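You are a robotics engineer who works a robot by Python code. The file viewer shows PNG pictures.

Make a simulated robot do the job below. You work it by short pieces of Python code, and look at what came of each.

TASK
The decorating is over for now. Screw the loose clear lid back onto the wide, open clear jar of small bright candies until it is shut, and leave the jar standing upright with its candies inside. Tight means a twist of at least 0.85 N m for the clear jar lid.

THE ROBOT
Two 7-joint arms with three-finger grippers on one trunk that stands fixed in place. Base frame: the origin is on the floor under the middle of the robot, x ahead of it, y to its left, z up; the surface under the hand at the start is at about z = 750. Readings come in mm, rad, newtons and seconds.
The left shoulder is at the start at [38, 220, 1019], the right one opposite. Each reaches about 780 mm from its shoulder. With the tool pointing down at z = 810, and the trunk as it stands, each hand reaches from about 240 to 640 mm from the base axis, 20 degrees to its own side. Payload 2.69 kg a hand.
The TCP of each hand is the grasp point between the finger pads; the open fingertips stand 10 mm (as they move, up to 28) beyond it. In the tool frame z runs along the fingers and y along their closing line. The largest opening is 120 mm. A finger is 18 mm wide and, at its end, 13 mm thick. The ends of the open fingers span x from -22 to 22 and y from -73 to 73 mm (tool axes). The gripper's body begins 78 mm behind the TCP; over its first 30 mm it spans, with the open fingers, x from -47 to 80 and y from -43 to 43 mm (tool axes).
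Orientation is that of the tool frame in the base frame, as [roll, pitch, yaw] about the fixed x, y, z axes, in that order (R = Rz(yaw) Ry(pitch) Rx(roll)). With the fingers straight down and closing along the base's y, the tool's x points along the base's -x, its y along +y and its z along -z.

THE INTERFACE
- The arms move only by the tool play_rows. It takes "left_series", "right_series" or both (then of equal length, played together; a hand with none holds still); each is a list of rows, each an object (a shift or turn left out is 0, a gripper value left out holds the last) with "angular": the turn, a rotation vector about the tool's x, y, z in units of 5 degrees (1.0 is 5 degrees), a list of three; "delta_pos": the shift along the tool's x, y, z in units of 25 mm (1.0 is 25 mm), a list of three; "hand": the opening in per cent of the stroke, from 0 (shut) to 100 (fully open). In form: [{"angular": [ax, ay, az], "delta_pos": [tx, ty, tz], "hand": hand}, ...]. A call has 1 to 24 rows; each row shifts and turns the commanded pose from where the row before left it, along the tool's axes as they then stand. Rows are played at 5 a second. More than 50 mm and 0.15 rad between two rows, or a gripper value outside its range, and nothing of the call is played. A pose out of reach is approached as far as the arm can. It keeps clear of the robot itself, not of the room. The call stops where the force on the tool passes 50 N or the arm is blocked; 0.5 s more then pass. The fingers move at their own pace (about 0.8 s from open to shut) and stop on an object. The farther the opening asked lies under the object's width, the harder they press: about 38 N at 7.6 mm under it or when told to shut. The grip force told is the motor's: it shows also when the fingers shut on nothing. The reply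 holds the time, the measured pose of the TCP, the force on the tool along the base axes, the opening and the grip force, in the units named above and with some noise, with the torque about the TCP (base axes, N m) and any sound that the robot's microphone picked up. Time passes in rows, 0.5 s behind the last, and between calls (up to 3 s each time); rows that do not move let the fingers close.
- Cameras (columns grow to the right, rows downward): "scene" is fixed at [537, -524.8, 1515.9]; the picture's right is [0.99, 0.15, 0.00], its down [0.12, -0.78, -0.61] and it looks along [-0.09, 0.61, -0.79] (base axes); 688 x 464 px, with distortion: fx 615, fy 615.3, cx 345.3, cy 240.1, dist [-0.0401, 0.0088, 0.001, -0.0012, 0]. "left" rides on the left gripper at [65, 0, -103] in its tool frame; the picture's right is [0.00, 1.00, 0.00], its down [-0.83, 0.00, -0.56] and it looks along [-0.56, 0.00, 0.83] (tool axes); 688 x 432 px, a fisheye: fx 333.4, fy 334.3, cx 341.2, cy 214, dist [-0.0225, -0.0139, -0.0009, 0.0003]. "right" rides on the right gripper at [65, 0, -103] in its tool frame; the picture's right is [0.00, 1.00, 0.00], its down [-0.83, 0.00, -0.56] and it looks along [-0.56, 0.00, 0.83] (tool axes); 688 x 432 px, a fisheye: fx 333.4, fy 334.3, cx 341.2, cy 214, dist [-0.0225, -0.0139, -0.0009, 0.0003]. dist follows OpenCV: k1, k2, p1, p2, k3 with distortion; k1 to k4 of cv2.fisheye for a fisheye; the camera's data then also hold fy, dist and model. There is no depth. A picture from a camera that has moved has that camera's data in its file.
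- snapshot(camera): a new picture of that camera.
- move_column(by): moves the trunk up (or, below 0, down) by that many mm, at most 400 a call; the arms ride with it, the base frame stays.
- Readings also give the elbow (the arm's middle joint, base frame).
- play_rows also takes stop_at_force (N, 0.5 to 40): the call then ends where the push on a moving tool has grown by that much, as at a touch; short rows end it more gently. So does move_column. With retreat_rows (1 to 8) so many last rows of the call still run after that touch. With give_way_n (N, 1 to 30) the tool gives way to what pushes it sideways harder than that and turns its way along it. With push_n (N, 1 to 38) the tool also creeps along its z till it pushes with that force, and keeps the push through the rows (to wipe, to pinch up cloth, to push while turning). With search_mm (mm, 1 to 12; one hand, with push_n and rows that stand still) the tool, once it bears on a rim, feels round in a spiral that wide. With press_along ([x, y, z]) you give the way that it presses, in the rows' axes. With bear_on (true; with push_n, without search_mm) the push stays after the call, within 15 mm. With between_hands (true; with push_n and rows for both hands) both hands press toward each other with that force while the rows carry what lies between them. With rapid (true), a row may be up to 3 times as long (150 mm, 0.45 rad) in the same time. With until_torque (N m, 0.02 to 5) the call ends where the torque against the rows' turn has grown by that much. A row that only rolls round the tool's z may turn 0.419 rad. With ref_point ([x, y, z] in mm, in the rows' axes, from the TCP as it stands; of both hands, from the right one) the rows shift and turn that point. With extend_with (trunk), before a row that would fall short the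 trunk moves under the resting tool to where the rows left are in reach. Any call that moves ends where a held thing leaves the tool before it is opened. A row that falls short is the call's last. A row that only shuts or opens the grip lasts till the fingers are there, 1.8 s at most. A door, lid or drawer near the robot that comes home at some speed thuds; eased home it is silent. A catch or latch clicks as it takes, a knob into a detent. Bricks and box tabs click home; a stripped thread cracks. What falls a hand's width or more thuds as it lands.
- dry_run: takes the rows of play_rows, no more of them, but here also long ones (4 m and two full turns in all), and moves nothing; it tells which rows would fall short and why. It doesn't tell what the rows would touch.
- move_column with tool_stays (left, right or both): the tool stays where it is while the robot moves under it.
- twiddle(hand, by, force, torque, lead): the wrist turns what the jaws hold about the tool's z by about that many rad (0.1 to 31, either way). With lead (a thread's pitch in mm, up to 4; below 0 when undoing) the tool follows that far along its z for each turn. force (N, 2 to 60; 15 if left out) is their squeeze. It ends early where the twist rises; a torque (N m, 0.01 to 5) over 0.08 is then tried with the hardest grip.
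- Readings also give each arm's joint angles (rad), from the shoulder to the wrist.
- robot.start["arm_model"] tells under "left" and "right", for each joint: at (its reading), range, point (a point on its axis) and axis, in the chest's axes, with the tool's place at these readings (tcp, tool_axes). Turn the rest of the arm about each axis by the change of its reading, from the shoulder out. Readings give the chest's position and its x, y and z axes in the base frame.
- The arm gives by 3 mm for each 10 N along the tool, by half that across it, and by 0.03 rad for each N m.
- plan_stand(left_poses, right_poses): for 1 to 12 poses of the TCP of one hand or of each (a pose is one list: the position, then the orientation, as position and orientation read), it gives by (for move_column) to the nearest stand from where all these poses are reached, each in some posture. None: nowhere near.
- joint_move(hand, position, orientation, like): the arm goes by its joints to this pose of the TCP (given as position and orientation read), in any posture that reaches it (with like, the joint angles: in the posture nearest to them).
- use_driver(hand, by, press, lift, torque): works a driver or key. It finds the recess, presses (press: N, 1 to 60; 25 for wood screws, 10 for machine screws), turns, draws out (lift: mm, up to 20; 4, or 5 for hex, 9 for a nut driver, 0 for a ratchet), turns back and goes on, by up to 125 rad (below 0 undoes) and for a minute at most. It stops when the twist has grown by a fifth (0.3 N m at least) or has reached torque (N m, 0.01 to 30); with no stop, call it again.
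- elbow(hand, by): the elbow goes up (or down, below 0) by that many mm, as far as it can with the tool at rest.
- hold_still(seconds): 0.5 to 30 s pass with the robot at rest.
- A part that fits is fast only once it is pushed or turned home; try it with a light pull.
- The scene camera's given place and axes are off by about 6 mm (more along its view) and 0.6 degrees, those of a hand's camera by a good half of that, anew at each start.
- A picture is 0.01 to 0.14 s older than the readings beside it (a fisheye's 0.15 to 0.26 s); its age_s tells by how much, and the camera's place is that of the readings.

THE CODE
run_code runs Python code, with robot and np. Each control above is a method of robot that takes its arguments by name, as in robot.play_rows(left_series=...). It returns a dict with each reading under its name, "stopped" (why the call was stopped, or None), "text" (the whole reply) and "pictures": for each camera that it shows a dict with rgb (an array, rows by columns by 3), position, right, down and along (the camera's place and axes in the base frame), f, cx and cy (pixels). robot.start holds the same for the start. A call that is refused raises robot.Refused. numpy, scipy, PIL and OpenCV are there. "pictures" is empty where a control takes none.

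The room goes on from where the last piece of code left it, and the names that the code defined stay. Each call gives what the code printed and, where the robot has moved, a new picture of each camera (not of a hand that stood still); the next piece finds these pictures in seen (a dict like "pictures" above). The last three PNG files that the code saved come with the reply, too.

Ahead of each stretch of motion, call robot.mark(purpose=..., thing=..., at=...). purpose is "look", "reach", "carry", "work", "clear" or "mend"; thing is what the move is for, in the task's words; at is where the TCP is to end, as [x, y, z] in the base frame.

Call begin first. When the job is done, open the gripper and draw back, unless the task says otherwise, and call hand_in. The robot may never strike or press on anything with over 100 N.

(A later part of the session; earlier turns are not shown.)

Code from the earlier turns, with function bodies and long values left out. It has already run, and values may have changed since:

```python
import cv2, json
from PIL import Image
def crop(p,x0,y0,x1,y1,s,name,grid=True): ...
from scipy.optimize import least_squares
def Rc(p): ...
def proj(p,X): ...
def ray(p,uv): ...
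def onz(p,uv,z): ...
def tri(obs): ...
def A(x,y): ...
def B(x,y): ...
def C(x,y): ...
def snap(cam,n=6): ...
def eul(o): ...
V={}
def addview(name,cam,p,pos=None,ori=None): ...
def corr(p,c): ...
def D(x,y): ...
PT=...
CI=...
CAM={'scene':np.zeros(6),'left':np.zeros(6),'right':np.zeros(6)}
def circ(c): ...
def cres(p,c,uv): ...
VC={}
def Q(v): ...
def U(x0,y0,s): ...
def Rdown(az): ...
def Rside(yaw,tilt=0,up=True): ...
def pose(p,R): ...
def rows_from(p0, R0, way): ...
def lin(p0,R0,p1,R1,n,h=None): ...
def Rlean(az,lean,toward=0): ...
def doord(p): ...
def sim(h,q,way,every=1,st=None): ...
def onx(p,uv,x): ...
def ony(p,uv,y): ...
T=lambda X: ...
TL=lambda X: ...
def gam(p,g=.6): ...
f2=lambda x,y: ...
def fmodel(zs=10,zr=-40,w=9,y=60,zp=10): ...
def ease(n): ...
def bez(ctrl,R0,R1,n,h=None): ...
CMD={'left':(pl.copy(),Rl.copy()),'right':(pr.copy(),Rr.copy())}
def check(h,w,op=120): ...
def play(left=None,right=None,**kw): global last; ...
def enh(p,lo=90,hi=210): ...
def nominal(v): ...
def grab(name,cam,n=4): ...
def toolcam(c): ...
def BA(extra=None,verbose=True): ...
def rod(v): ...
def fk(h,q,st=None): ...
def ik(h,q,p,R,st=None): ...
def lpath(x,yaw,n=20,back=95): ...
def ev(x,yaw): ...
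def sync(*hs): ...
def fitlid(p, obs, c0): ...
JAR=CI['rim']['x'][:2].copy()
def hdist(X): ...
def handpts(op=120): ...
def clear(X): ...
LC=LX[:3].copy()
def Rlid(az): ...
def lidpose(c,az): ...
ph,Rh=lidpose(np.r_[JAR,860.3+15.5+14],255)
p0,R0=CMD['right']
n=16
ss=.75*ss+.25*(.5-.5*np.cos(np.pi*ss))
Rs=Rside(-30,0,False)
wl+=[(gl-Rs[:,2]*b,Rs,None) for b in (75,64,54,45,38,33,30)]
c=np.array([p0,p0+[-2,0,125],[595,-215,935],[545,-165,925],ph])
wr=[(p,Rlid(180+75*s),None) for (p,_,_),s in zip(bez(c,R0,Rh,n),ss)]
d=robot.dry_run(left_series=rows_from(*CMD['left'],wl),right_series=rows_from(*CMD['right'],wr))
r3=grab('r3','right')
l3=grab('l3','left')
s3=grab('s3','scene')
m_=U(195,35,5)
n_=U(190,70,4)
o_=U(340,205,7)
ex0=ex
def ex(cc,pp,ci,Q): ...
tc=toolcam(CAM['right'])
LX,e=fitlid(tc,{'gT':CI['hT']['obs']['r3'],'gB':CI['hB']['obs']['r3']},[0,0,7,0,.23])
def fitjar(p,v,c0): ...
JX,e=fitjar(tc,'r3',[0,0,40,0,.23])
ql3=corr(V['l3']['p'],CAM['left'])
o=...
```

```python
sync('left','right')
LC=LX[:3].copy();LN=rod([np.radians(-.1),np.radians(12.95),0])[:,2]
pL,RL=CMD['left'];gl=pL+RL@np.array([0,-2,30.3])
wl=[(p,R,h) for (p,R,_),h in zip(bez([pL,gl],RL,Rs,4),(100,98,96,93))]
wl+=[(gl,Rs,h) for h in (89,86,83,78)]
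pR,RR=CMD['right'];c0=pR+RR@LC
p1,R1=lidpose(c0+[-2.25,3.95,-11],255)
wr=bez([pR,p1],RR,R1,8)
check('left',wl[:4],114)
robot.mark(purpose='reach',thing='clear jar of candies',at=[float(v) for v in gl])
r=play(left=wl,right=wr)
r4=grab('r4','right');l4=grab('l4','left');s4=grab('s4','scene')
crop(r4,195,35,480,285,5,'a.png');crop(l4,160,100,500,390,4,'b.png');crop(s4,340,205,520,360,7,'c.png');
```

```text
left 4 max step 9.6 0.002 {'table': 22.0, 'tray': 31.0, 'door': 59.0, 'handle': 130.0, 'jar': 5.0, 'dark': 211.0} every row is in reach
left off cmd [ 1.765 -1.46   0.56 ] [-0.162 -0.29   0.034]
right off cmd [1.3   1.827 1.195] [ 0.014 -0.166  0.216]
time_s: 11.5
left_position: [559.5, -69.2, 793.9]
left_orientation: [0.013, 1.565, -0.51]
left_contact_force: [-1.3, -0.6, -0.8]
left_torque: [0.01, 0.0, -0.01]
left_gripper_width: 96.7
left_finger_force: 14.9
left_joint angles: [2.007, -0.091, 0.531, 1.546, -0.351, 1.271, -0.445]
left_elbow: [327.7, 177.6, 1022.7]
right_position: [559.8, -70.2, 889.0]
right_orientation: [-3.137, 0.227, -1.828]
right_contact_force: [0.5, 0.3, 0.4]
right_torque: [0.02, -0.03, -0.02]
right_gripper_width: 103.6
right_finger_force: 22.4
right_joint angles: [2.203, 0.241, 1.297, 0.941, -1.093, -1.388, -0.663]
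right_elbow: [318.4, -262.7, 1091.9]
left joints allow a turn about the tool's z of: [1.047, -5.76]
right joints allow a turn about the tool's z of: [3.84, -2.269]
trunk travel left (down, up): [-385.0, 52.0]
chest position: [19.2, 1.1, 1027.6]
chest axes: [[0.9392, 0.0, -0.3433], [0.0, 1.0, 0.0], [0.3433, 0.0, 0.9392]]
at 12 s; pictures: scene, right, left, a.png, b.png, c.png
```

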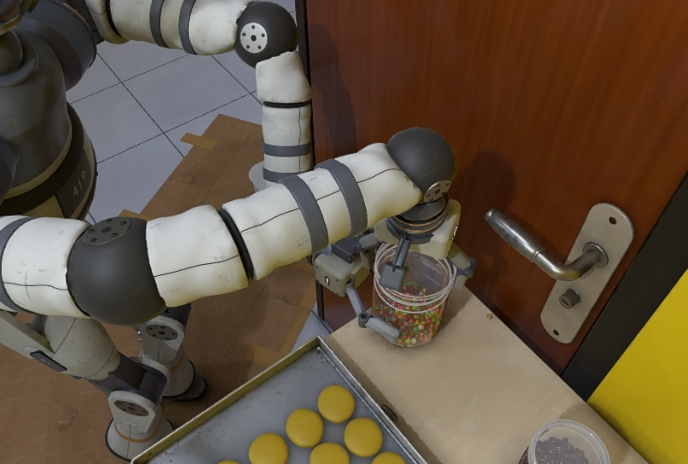

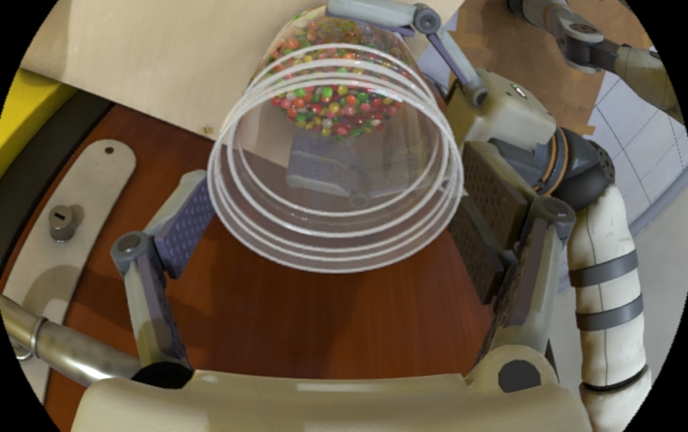

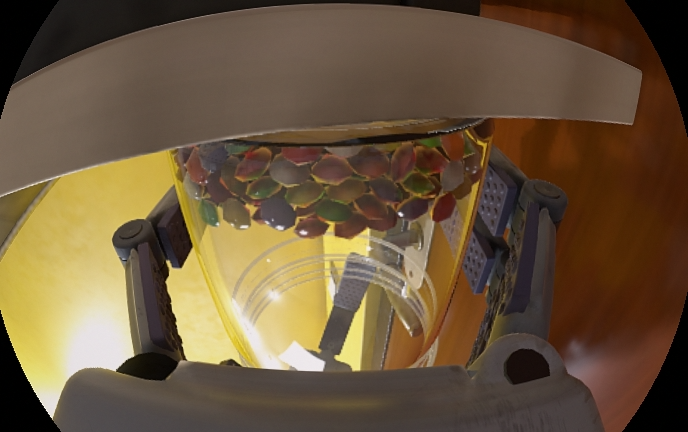

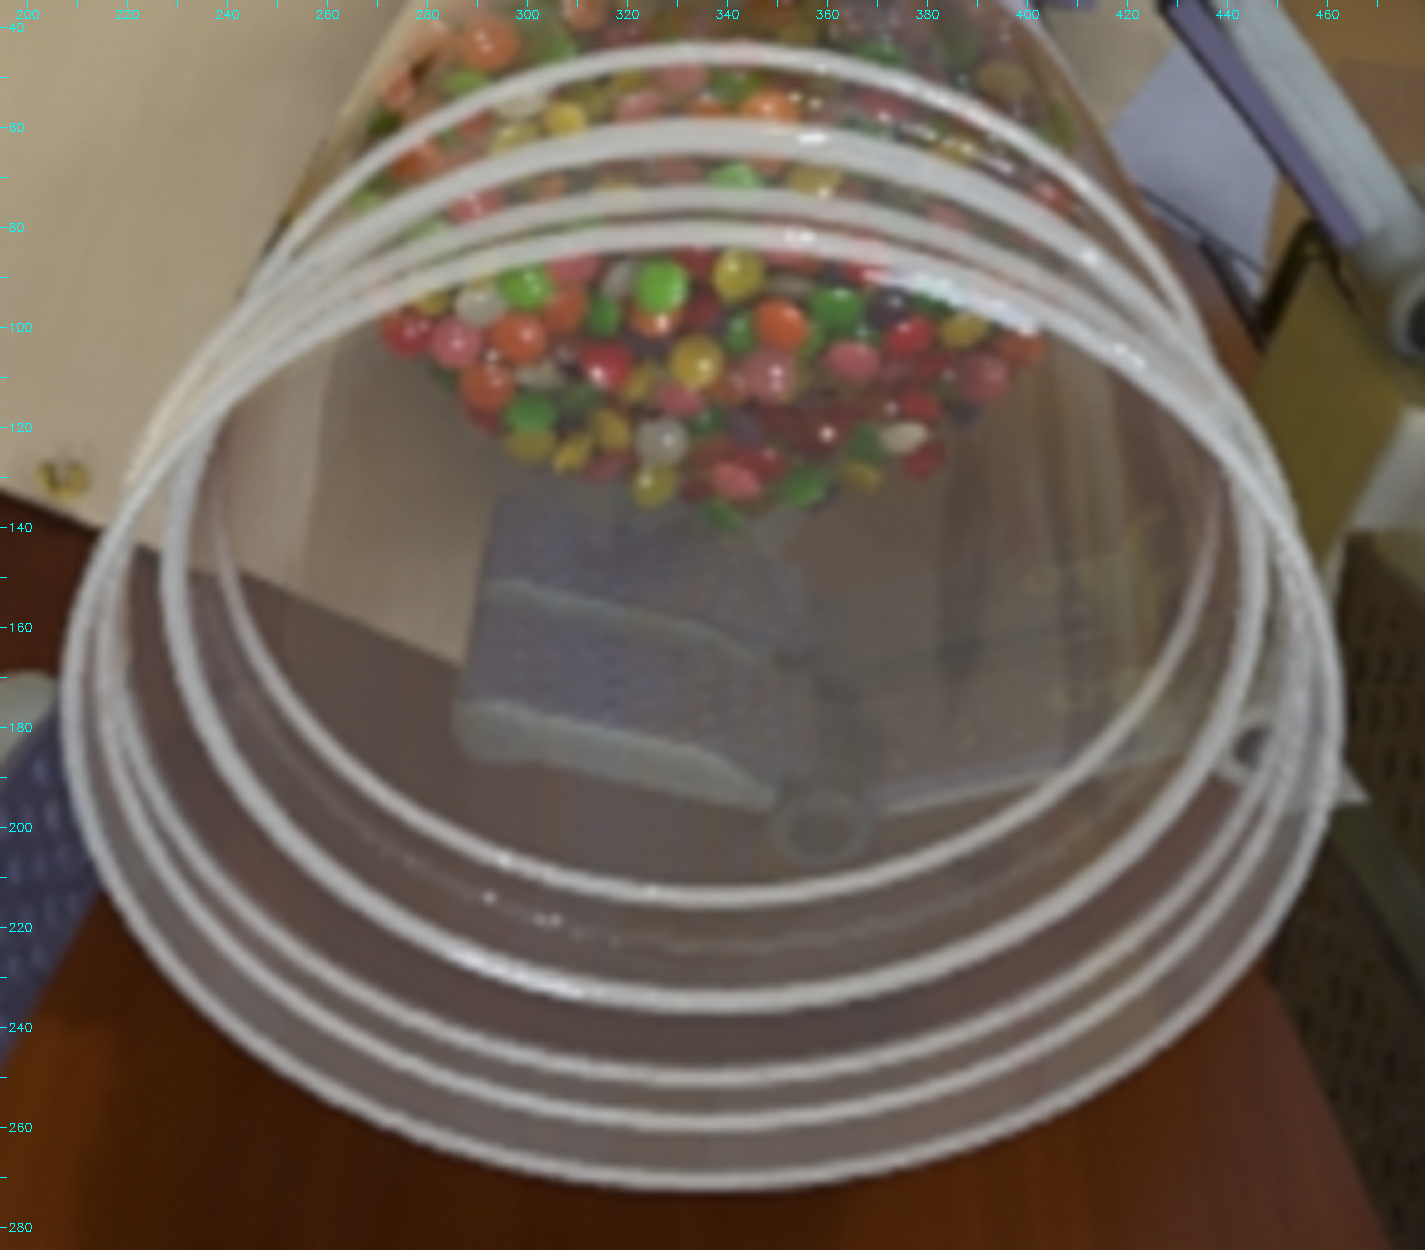

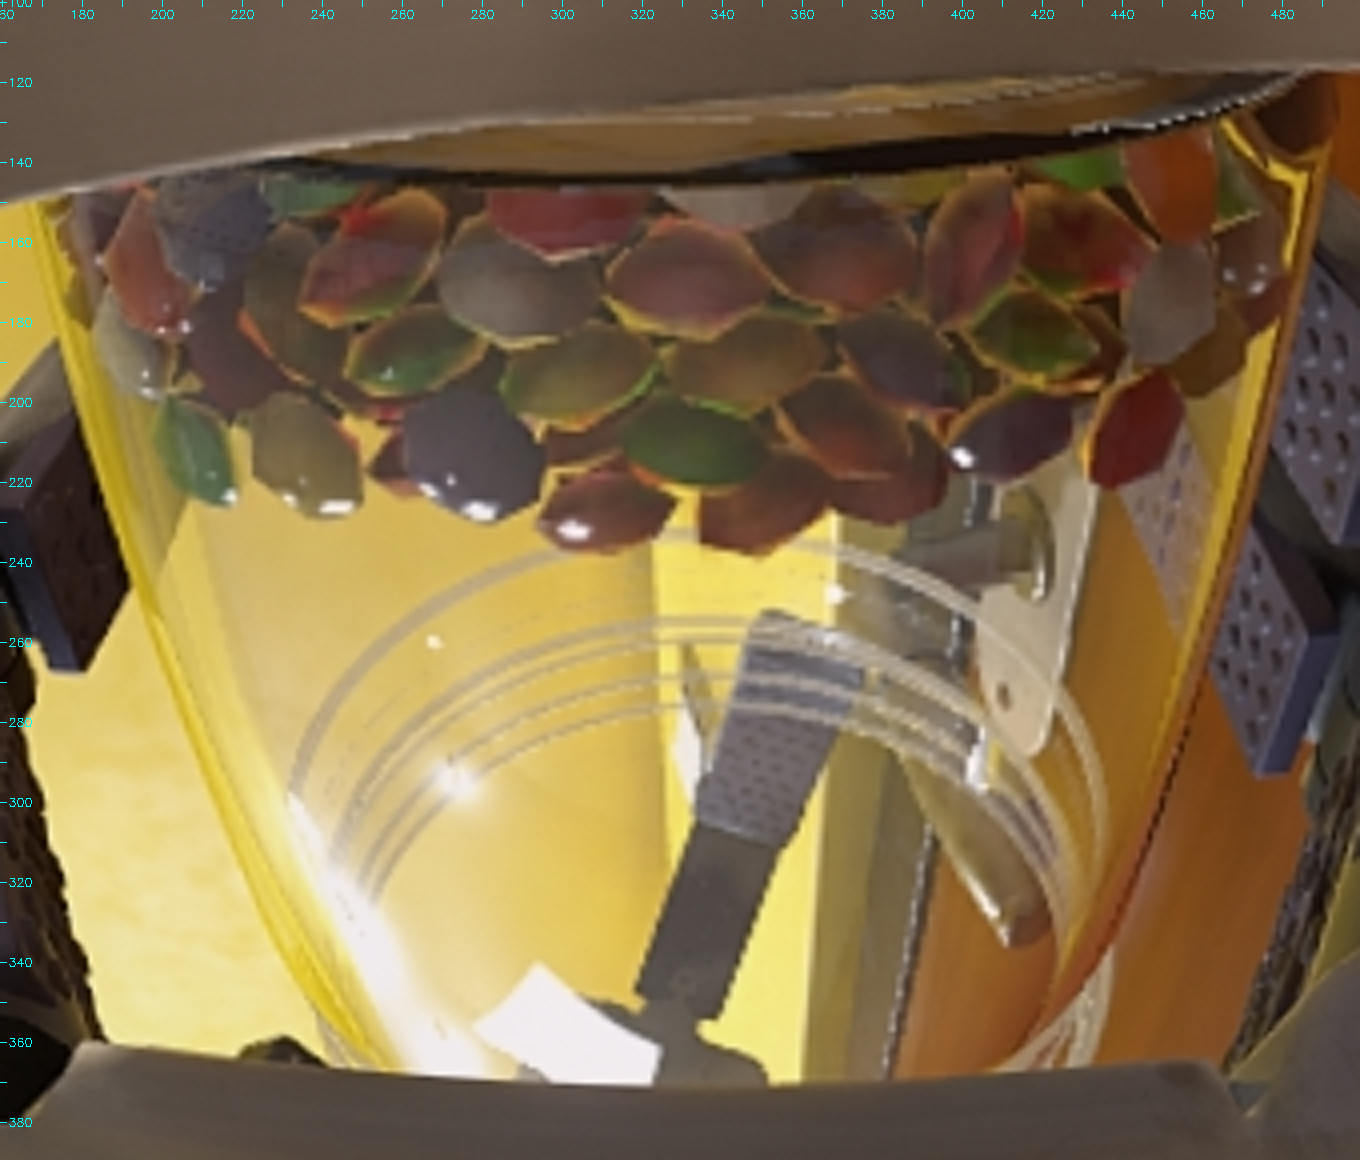

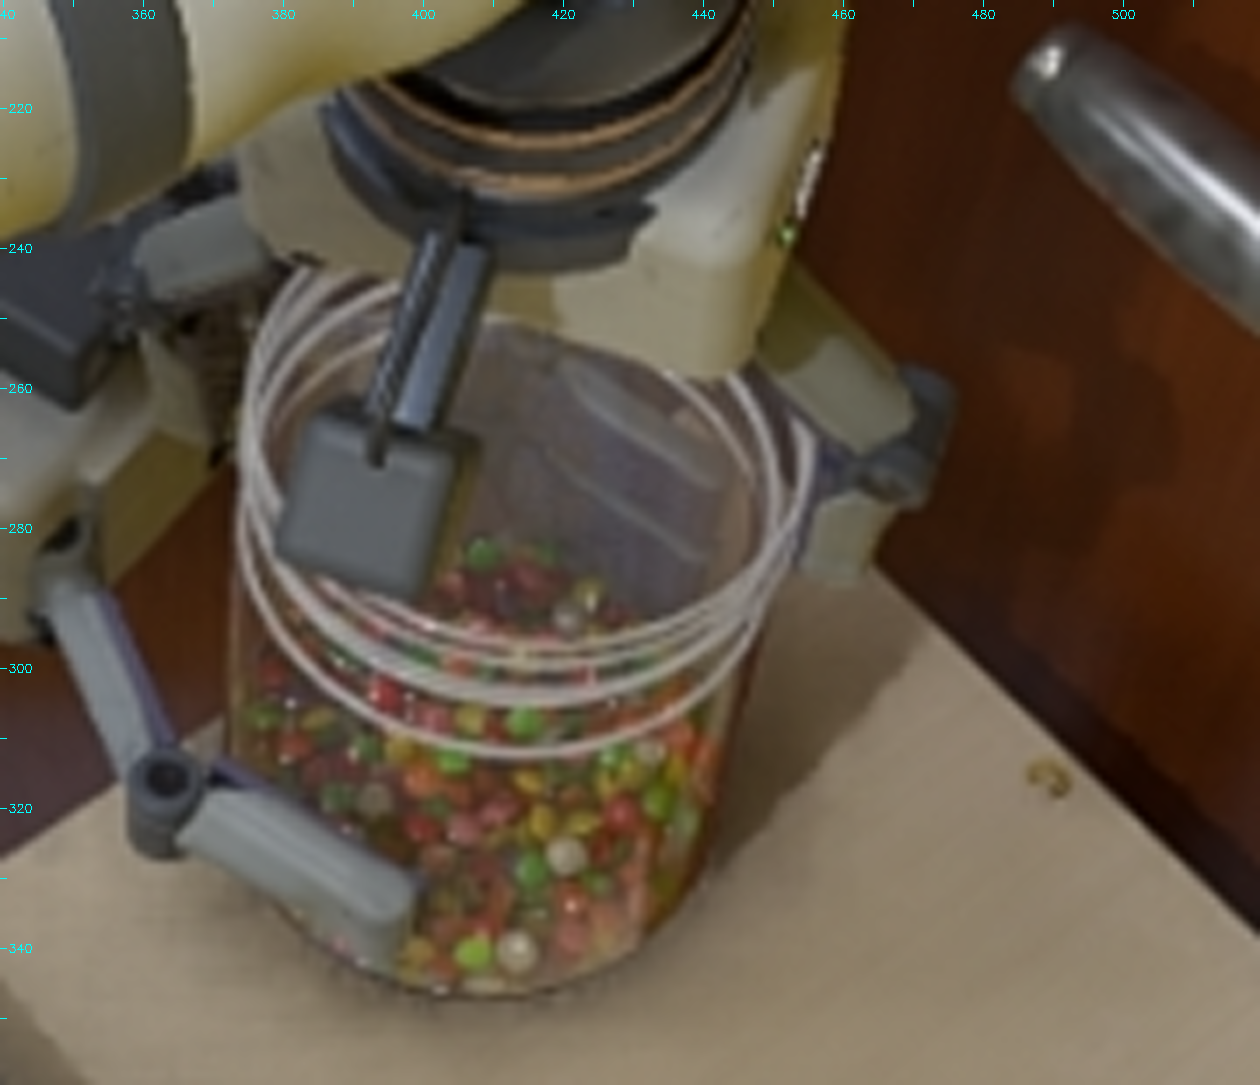

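```python
CI['rim']['obs']['r4']=[m_(*q) for q in [(172,580),(188,460),(205,720),(290,835),(430,935),(570,989),(715,1004),(870,985),(1000,938),(1140,830),(1222,712),(1256,570),(720,124)]]
CI['ring']['obs']['r4']=[m_(*q) for q in [(330,210),(450,121),(580,70),(730,52),(880,73),(1000,121),(1110,203),(1183,645),(1095,768),(970,847),(850,885),(715,898),(580,882),(450,835),(330,742),(258,640)]]
CI['rim']['obs']['l4']=[U(160,100,4)(*q) for q in [(400,743),(480,678),(580,637),(690,621),(900,657)]]
CI['ring']['obs']['l4']=[U(160,100,4)(*q) for q in [(330,712),(420,618),(520,565),(860,557),(960,603),(1080,728),(1103,840)]]
for v in ('r3','r4'):
    JX,e=fitjar(tc,v,[0,0,40,0,.23]);print(v,JX[:3],np.degrees(JX[3:]),e,'jar-lid base',V[v]['R']@(JX[:3]-LX[:3]),'jar by reading',V[v]['pos']+V[v]['R']@JX[:3],'given',V[v]['p']['given']-V[v]['p']['position'])
print(V['r4']['p']['given']-V['r3']['p']['given'],V['r4']['p']['position']-V['r3']['p']['position'])
PT['crumb']['r4']=m_(64,478)
CI['iT']=dict(x=[559,-69,880,50.7],obs={'r4':CI['hT']['obs']['r3'],'l4':[U(160,100,4)(*q) for q in [(400,853),(520,753),(600,720),(700,704),(900,737),(1030,835)]],'s4':[o_(*q) for q in [(440,628),(540,643),(650,628),(806,460)]]})
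CI['iB']=dict(x=[559,-69,866,50.9],obs={'r4':CI['hB']['obs']['r3'],'l4':[U(160,100,4)(*q) for q in [(400,762),(480,696),(580,653),(690,635)]]})
ex1=ex
def ex(cc,pp,ci,Q):
    a,b=ci['iT'],ci['iB']
    return np.r_[ex1(cc,pp,ci,Q),(a[:2]-b[:2])/.2,(a[3]-ci['gT'][3])/.1,(b[3]-ci['gB'][3])/.1]
PP=BA(ex,False)
for k in ('rim','iT','iB'):print(k,CI[k]['x'])
for v in VC: print(v,'shift',VC[v][:3]@Rc(V[v]['p']))
```

```text
r3 [ 1.592  2.997 41.165] [-0.53  12.513] 0.42661981538045163 jar-lid base [ -2.116   3.983 -31.821] jar by reading [559.683 -67.702 858.353] given [1.287 0.622 2.173]
r4 [ 5.236  1.202 27.824] [-0.638 12.62 ] 0.40048246958151856 jar-lid base [ -1.801  -2.902 -19.666] jar by reading [559.057 -68.804 860.707] given [ 0.264 -2.053  0.472]
[ -2.3   3.2 -11.5] [-1.277  5.875 -9.799]
rim [558.93  -68.896 860.975  47.508]
iT [560.602 -66.601 881.171  50.332]
iB [560.671 -66.628 866.324  50.675]
r0 shift [1.858 0.31  0.21 ]
l0 shift [-0.184  0.394  0.534]
r1 shift [ 0.559  0.274 -1.919]
r2 shift [ 0.047 -1.232  0.406]
l2 shift [-1.561  1.783  5.552]
r3 shift [-0.926 -0.573  1.375]
l3 shift [ 1.053 -1.486 -0.054]
r4 shift [ 0.101  0.163 -0.576]
l4 shift [-1.996  0.972 -2.365]
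at 12 s; pictures: none, as the robot has not moved
```

```python
sync('left','right')
pR,RR=CMD['right'];c0=pR+RR@LC
wr=[lidpose(c0+d,255)+(None,) for d in ([-1.2,-1.8,-.5],[-1.8,-2.7,-1.5],[-1.8,-2.7,-3],[-1.8,-2.7,-5],[-1.8,-2.7,-7.5],[-1.8,-2.7,-10],[-1.8,-2.7,-12],[-1.8,-2.7,-14],[-1.8,-2.7,-16],[-1.8,-2.7,-18],[-1.8,-2.7,-20])]
wl=[CMD['left']+(74,)]*len(wr)
robot.mark(purpose='carry',thing='clear lid',at=[float(v) for v in wr[-3][0]])
r=play(left=wl,right=wr,stop_at_force=4)
r5=grab('r5','right');l5=grab('l5','left');s5=grab('s5','scene')
crop(r5,195,20,480,285,5,'a.png');crop(l5,160,100,500,390,4,'b.png');crop(s5,340,205,520,360,7,'c.png');
```

```text
left off cmd [-0.1  0.1  0. ] [ 0.032  0.048 -0.229]
right off cmd [-0.609 -0.806 11.296] [0.243 0.245 0.035]
time_s: 13.8
left_position: [559.4, -69.1, 793.9]
left_orientation: [0.028, 1.566, -0.499]
left_contact_force: [-1.1, 0.2, 0.3]
left_torque: [0.0, -0.04, -0.05]
left_gripper_width: 96.7
left_finger_force: 36.3
left_joint angles: [2.007, -0.091, 0.531, 1.546, -0.351, 1.271, -0.445]
left_elbow: [327.7, 177.6, 1022.7]
right_position: [557.4, -73.7, 880.3]
right_orientation: [3.138, 0.229, -1.833]
right_contact_force: [0.2, -0.4, 0.8]
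right_torque: [0.03, -0.01, 0.0]
right_gripper_width: 103.6
right_finger_force: 21.8
right_joint angles: [2.192, 0.255, 1.283, 0.963, -1.089, -1.37, -0.661]
right_elbow: [317.7, -268.3, 1090.2]
left joints allow a turn about the tool's z of: [1.047, -5.76]
right joints allow a turn about the tool's z of: [3.84, -2.269]
trunk travel left (down, up): [-387.0, 51.0]
chest position: [19.2, 1.1, 1027.5]
chest axes: [[0.9392, 0.0, -0.3434], [0.0, 1.0, 0.0], [0.3434, 0.0, 0.9392]]
stopped in row 9 (right hand): the force on the tool changed by as much as was asked; the commanded pose now lies on the row's line, as far along as the tool got
at 14 s; pictures: scene, right, a.png, b.png, c.png
```

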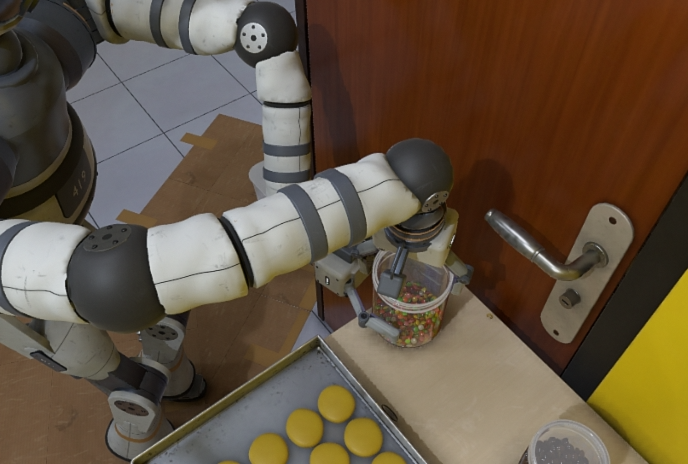

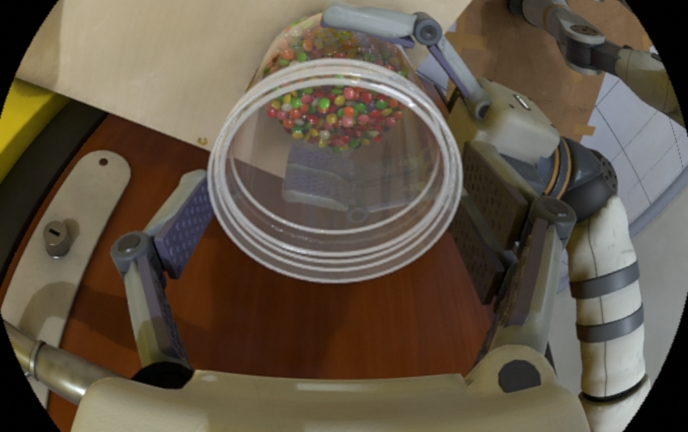

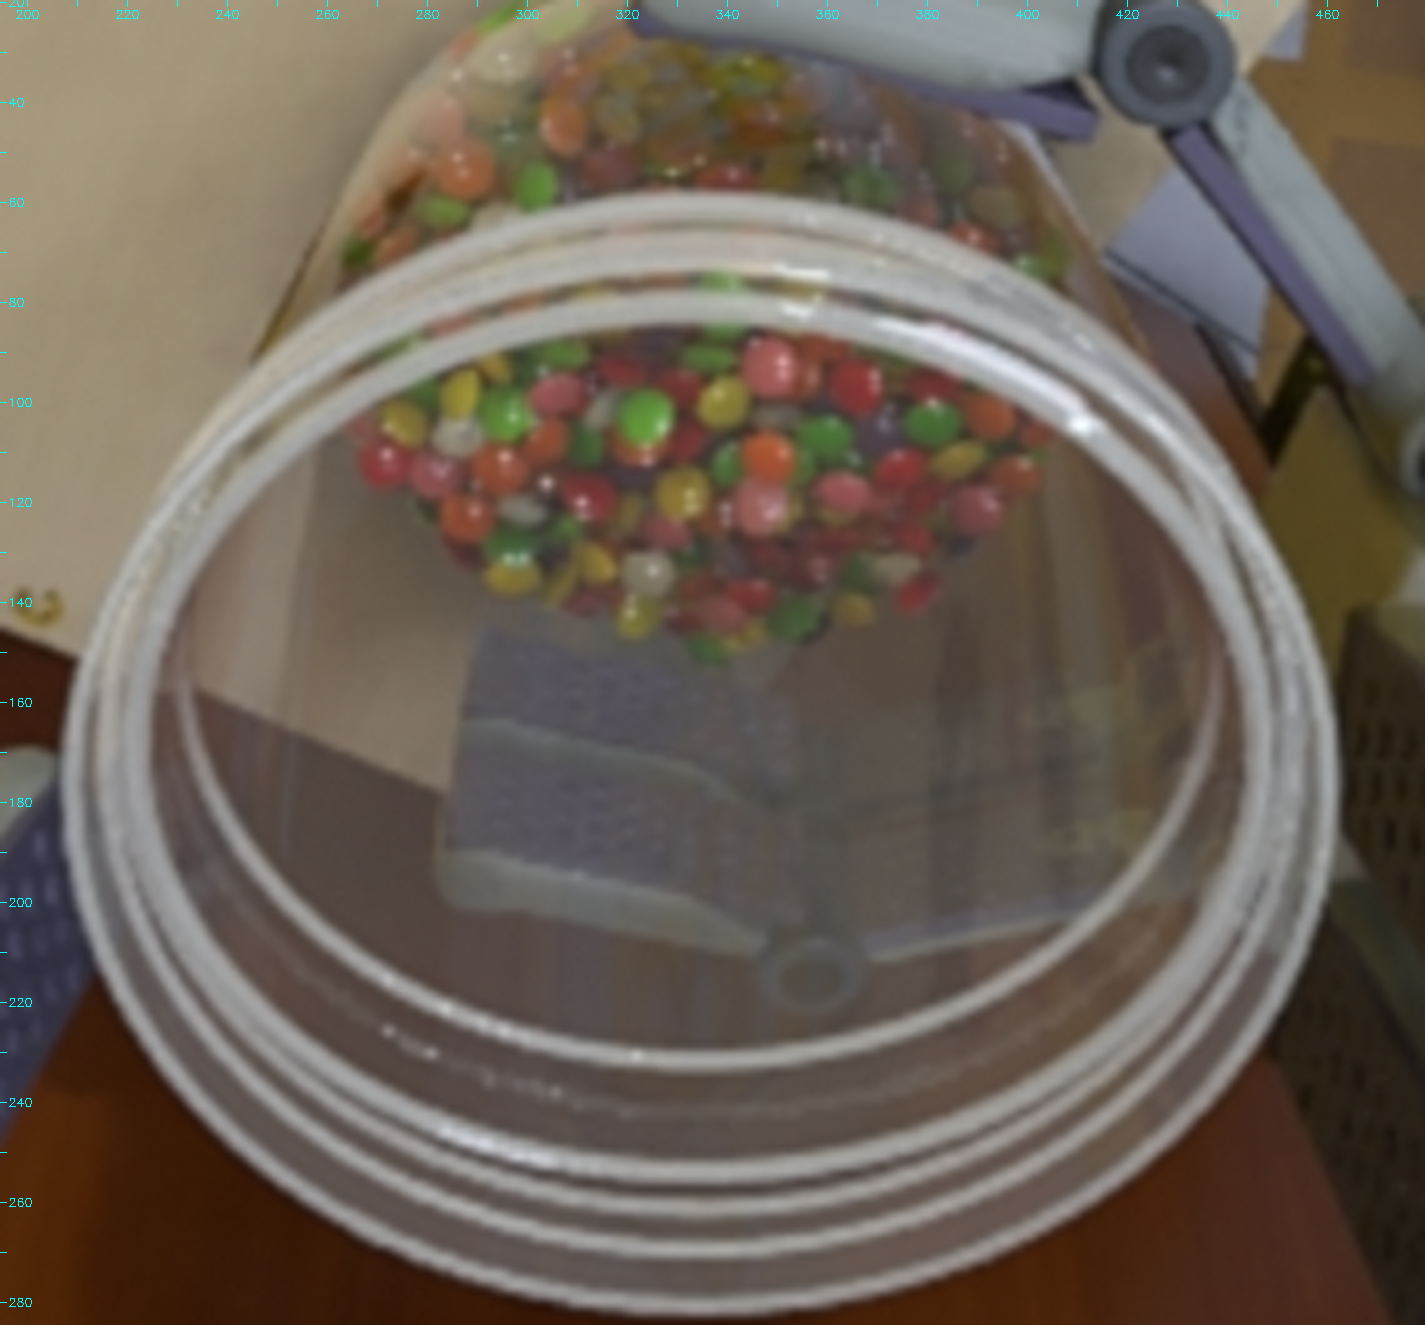

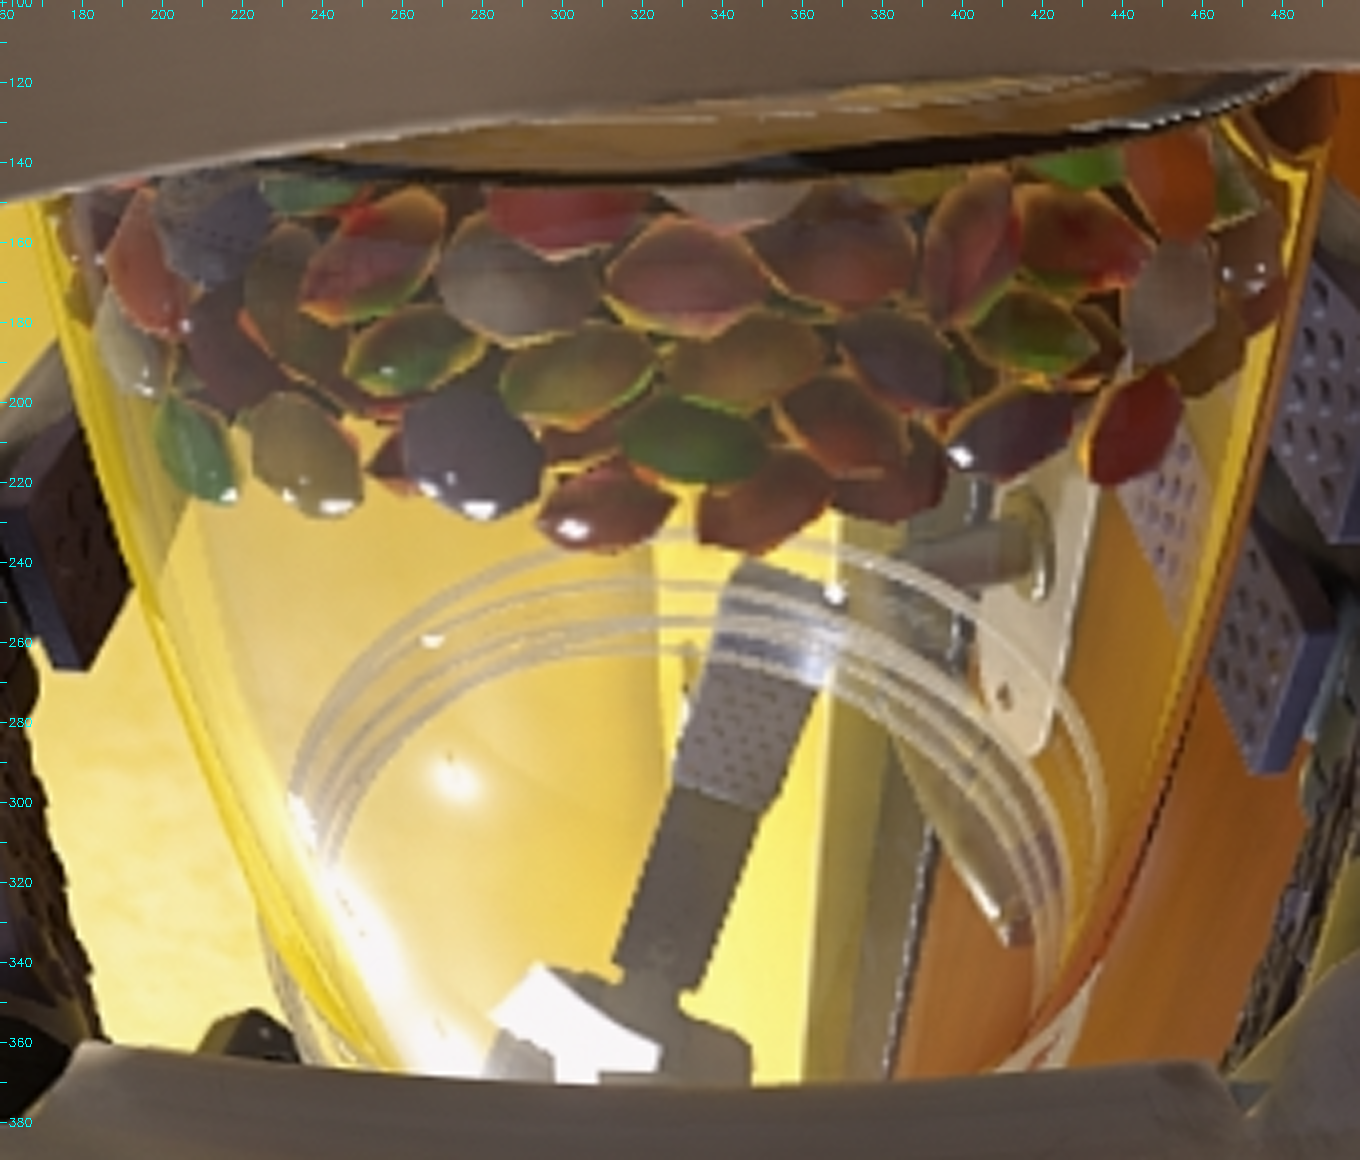

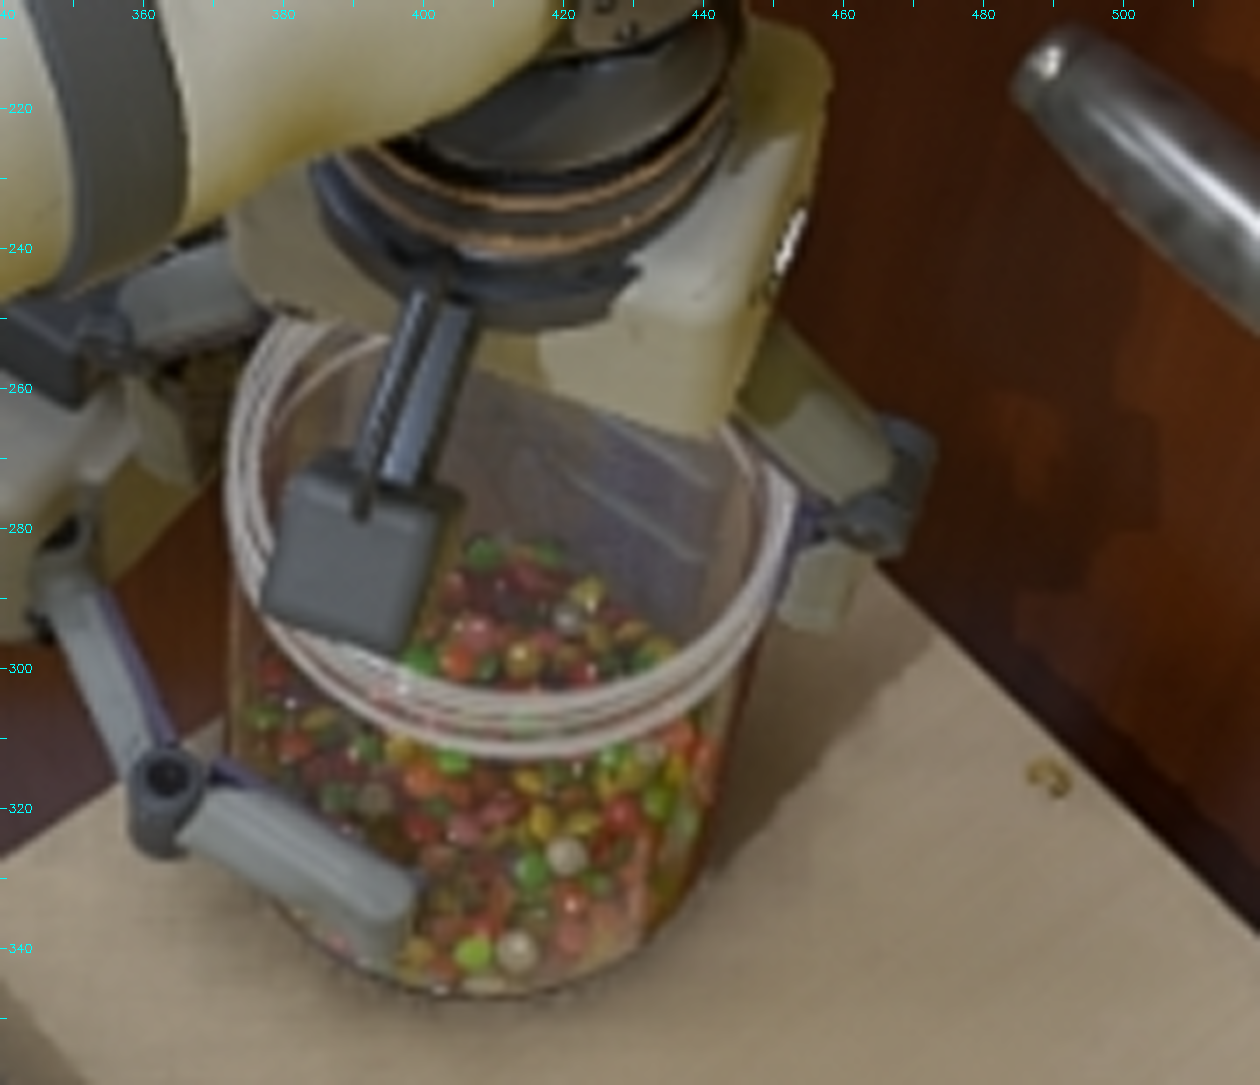

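```python
m5=U(195,20,5)
obsT=[m5(*q) for q in [(72,790),(100,940),(200,1095),(340,1215),(520,1287),(700,1308),(870,1290),(1040,1230),(1190,1120),(1295,960),(1332,790),(400,373),(550,321),(700,305),(900,333)]]
obsM=[m5(*q) for q in [(210,1020),(350,1148),(520,1225),(700,1249),(880,1228),(1060,1143),(1200,1010)]]
obsB=[m5(*q) for q in [(350,1108),(520,1182),(700,1206),(880,1182),(1050,1103)]]
LX5,e=fitlid(tc,{'gT':obsT,'gM':obsM,'gB':obsB},[0,0,7,0,.23]);print(LX5[:3],np.degrees(LX5[3:]),e,V['r5']['R']@rod([LX5[3],LX5[4],0])[:,2])
CI['rim']['obs']['r5']=[m5(*q) for q in [(140,740),(170,880),(260,1005),(400,1105),(550,1157),(700,1172),(870,1151),(1020,1088),(1150,985),(1255,780)]]
CI['ring']['obs']['r5']=[m5(*q) for q in [(190,730),(240,850),(350,958),(500,1030),(700,1060),(870,1037),(1000,982),(1120,885),(1195,760),(700,213),(880,242)]]
JX,e=fitjar(tc,'r5',[0,0,40,0,.23]);R5=V['r5']['R'];n5=rod([LX5[3],LX5[4],0])[:,2]
print(JX[:3],np.degrees(JX[3:]),e,'jar-lidtop',R5@(JX[:3]-LX5[:3]),'jar-lidbottom',R5@(JX[:3]-LX5[:3]-14.4*n5),'jar - old lid',R5@(JX[:3]-LX[:3]))
print('given',V['r5']['p']['given']-V['r4']['p']['given'])
```

```text
[-3.526  0.461  9.108] [0.744 7.324] 0.41891111508720696 [ 0.035  0.095 -0.995]
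[-0.958 -0.012 19.835] [ 1.038 12.541] 0.21982257316717177 jar-lidtop [  0.402  -0.175 -11.031] jar-lidbottom [-0.105 -1.545  3.295] jar - old lid [  0.343   0.936 -10.482]
given [  0.   -1.4 -10. ]
at 14 s; pictures: none, as the robot has not moved
```

```python
def ring3(c,n,r,N=72):
    a=np.cross(n,[0,1,0]);a/=np.linalg.norm(a);b=np.cross(n,a);t=np.linspace(0,2*np.pi,N,endpoint=False)
    return c+r*(np.cos(t)[:,None]*a+np.sin(t)[:,None]*b)
def overlay(p,q,box,s,name,rings):
    im=crop(p,*box,s,name)
    for X,col in rings:
        for u in proj(q,X): cv2.circle(im,(int((u[0]-box[0]+.5)*s),int((u[1]-box[1]+.5)*s)),2,col,-1)
    Image.fromarray(im).save(name)
def rings(c,n):
    a,b,m=CI['gT']['x'],CI['gB']['x'],CI['gM']['x'];dn=np.array([0,0,-1.])
    return [(ring3(c,n,a[3]),(255,0,0)),(ring3(c+n*(a[2]-m[2]),n,m[3]),(255,0,255)),(ring3(c+n*(a[2]-b[2]),n,b[3]),(0,160,0)),(ring3(CI['rim']['x'][:3],dn,CI['rim']['x'][3]),(0,0,255)),(ring3(CI['ring']['x'][:3],dn,CI['ring']['x'][3]),(0,200,255))]
cw=CI['rim']['x'][:3]-R5@(JX[:3]-LX5[:3]);nw=R5@n5
print([ (k,CI[k]['x'].round(2)) for k in ('gT','gM','gB','rim','ring')])
overlay(l5,Q('l4'),(215,220,450,372),6,'a.png',rings(cw,nw))
overlay(s5,Q('s0'),(360,235,470,320),12,'b.png',rings(cw,nw))
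crop(l5,215,220,450,372,6,'c.png');
```

```text
[('gT', array([ 643.67, -204.13,  763.78,   50.39])), ('gM', array([ 643.68, -204.17,  755.94,   49.54])), ('gB', array([ 643.63, -204.11,  749.38,   50.69])), ('rim', array([558.93, -68.9 , 860.98,  47.51])), ('ring', array([558.81, -68.92, 845.3 ,  48.24]))]
at 14 s; pictures: a.png, b.png, c.png
```

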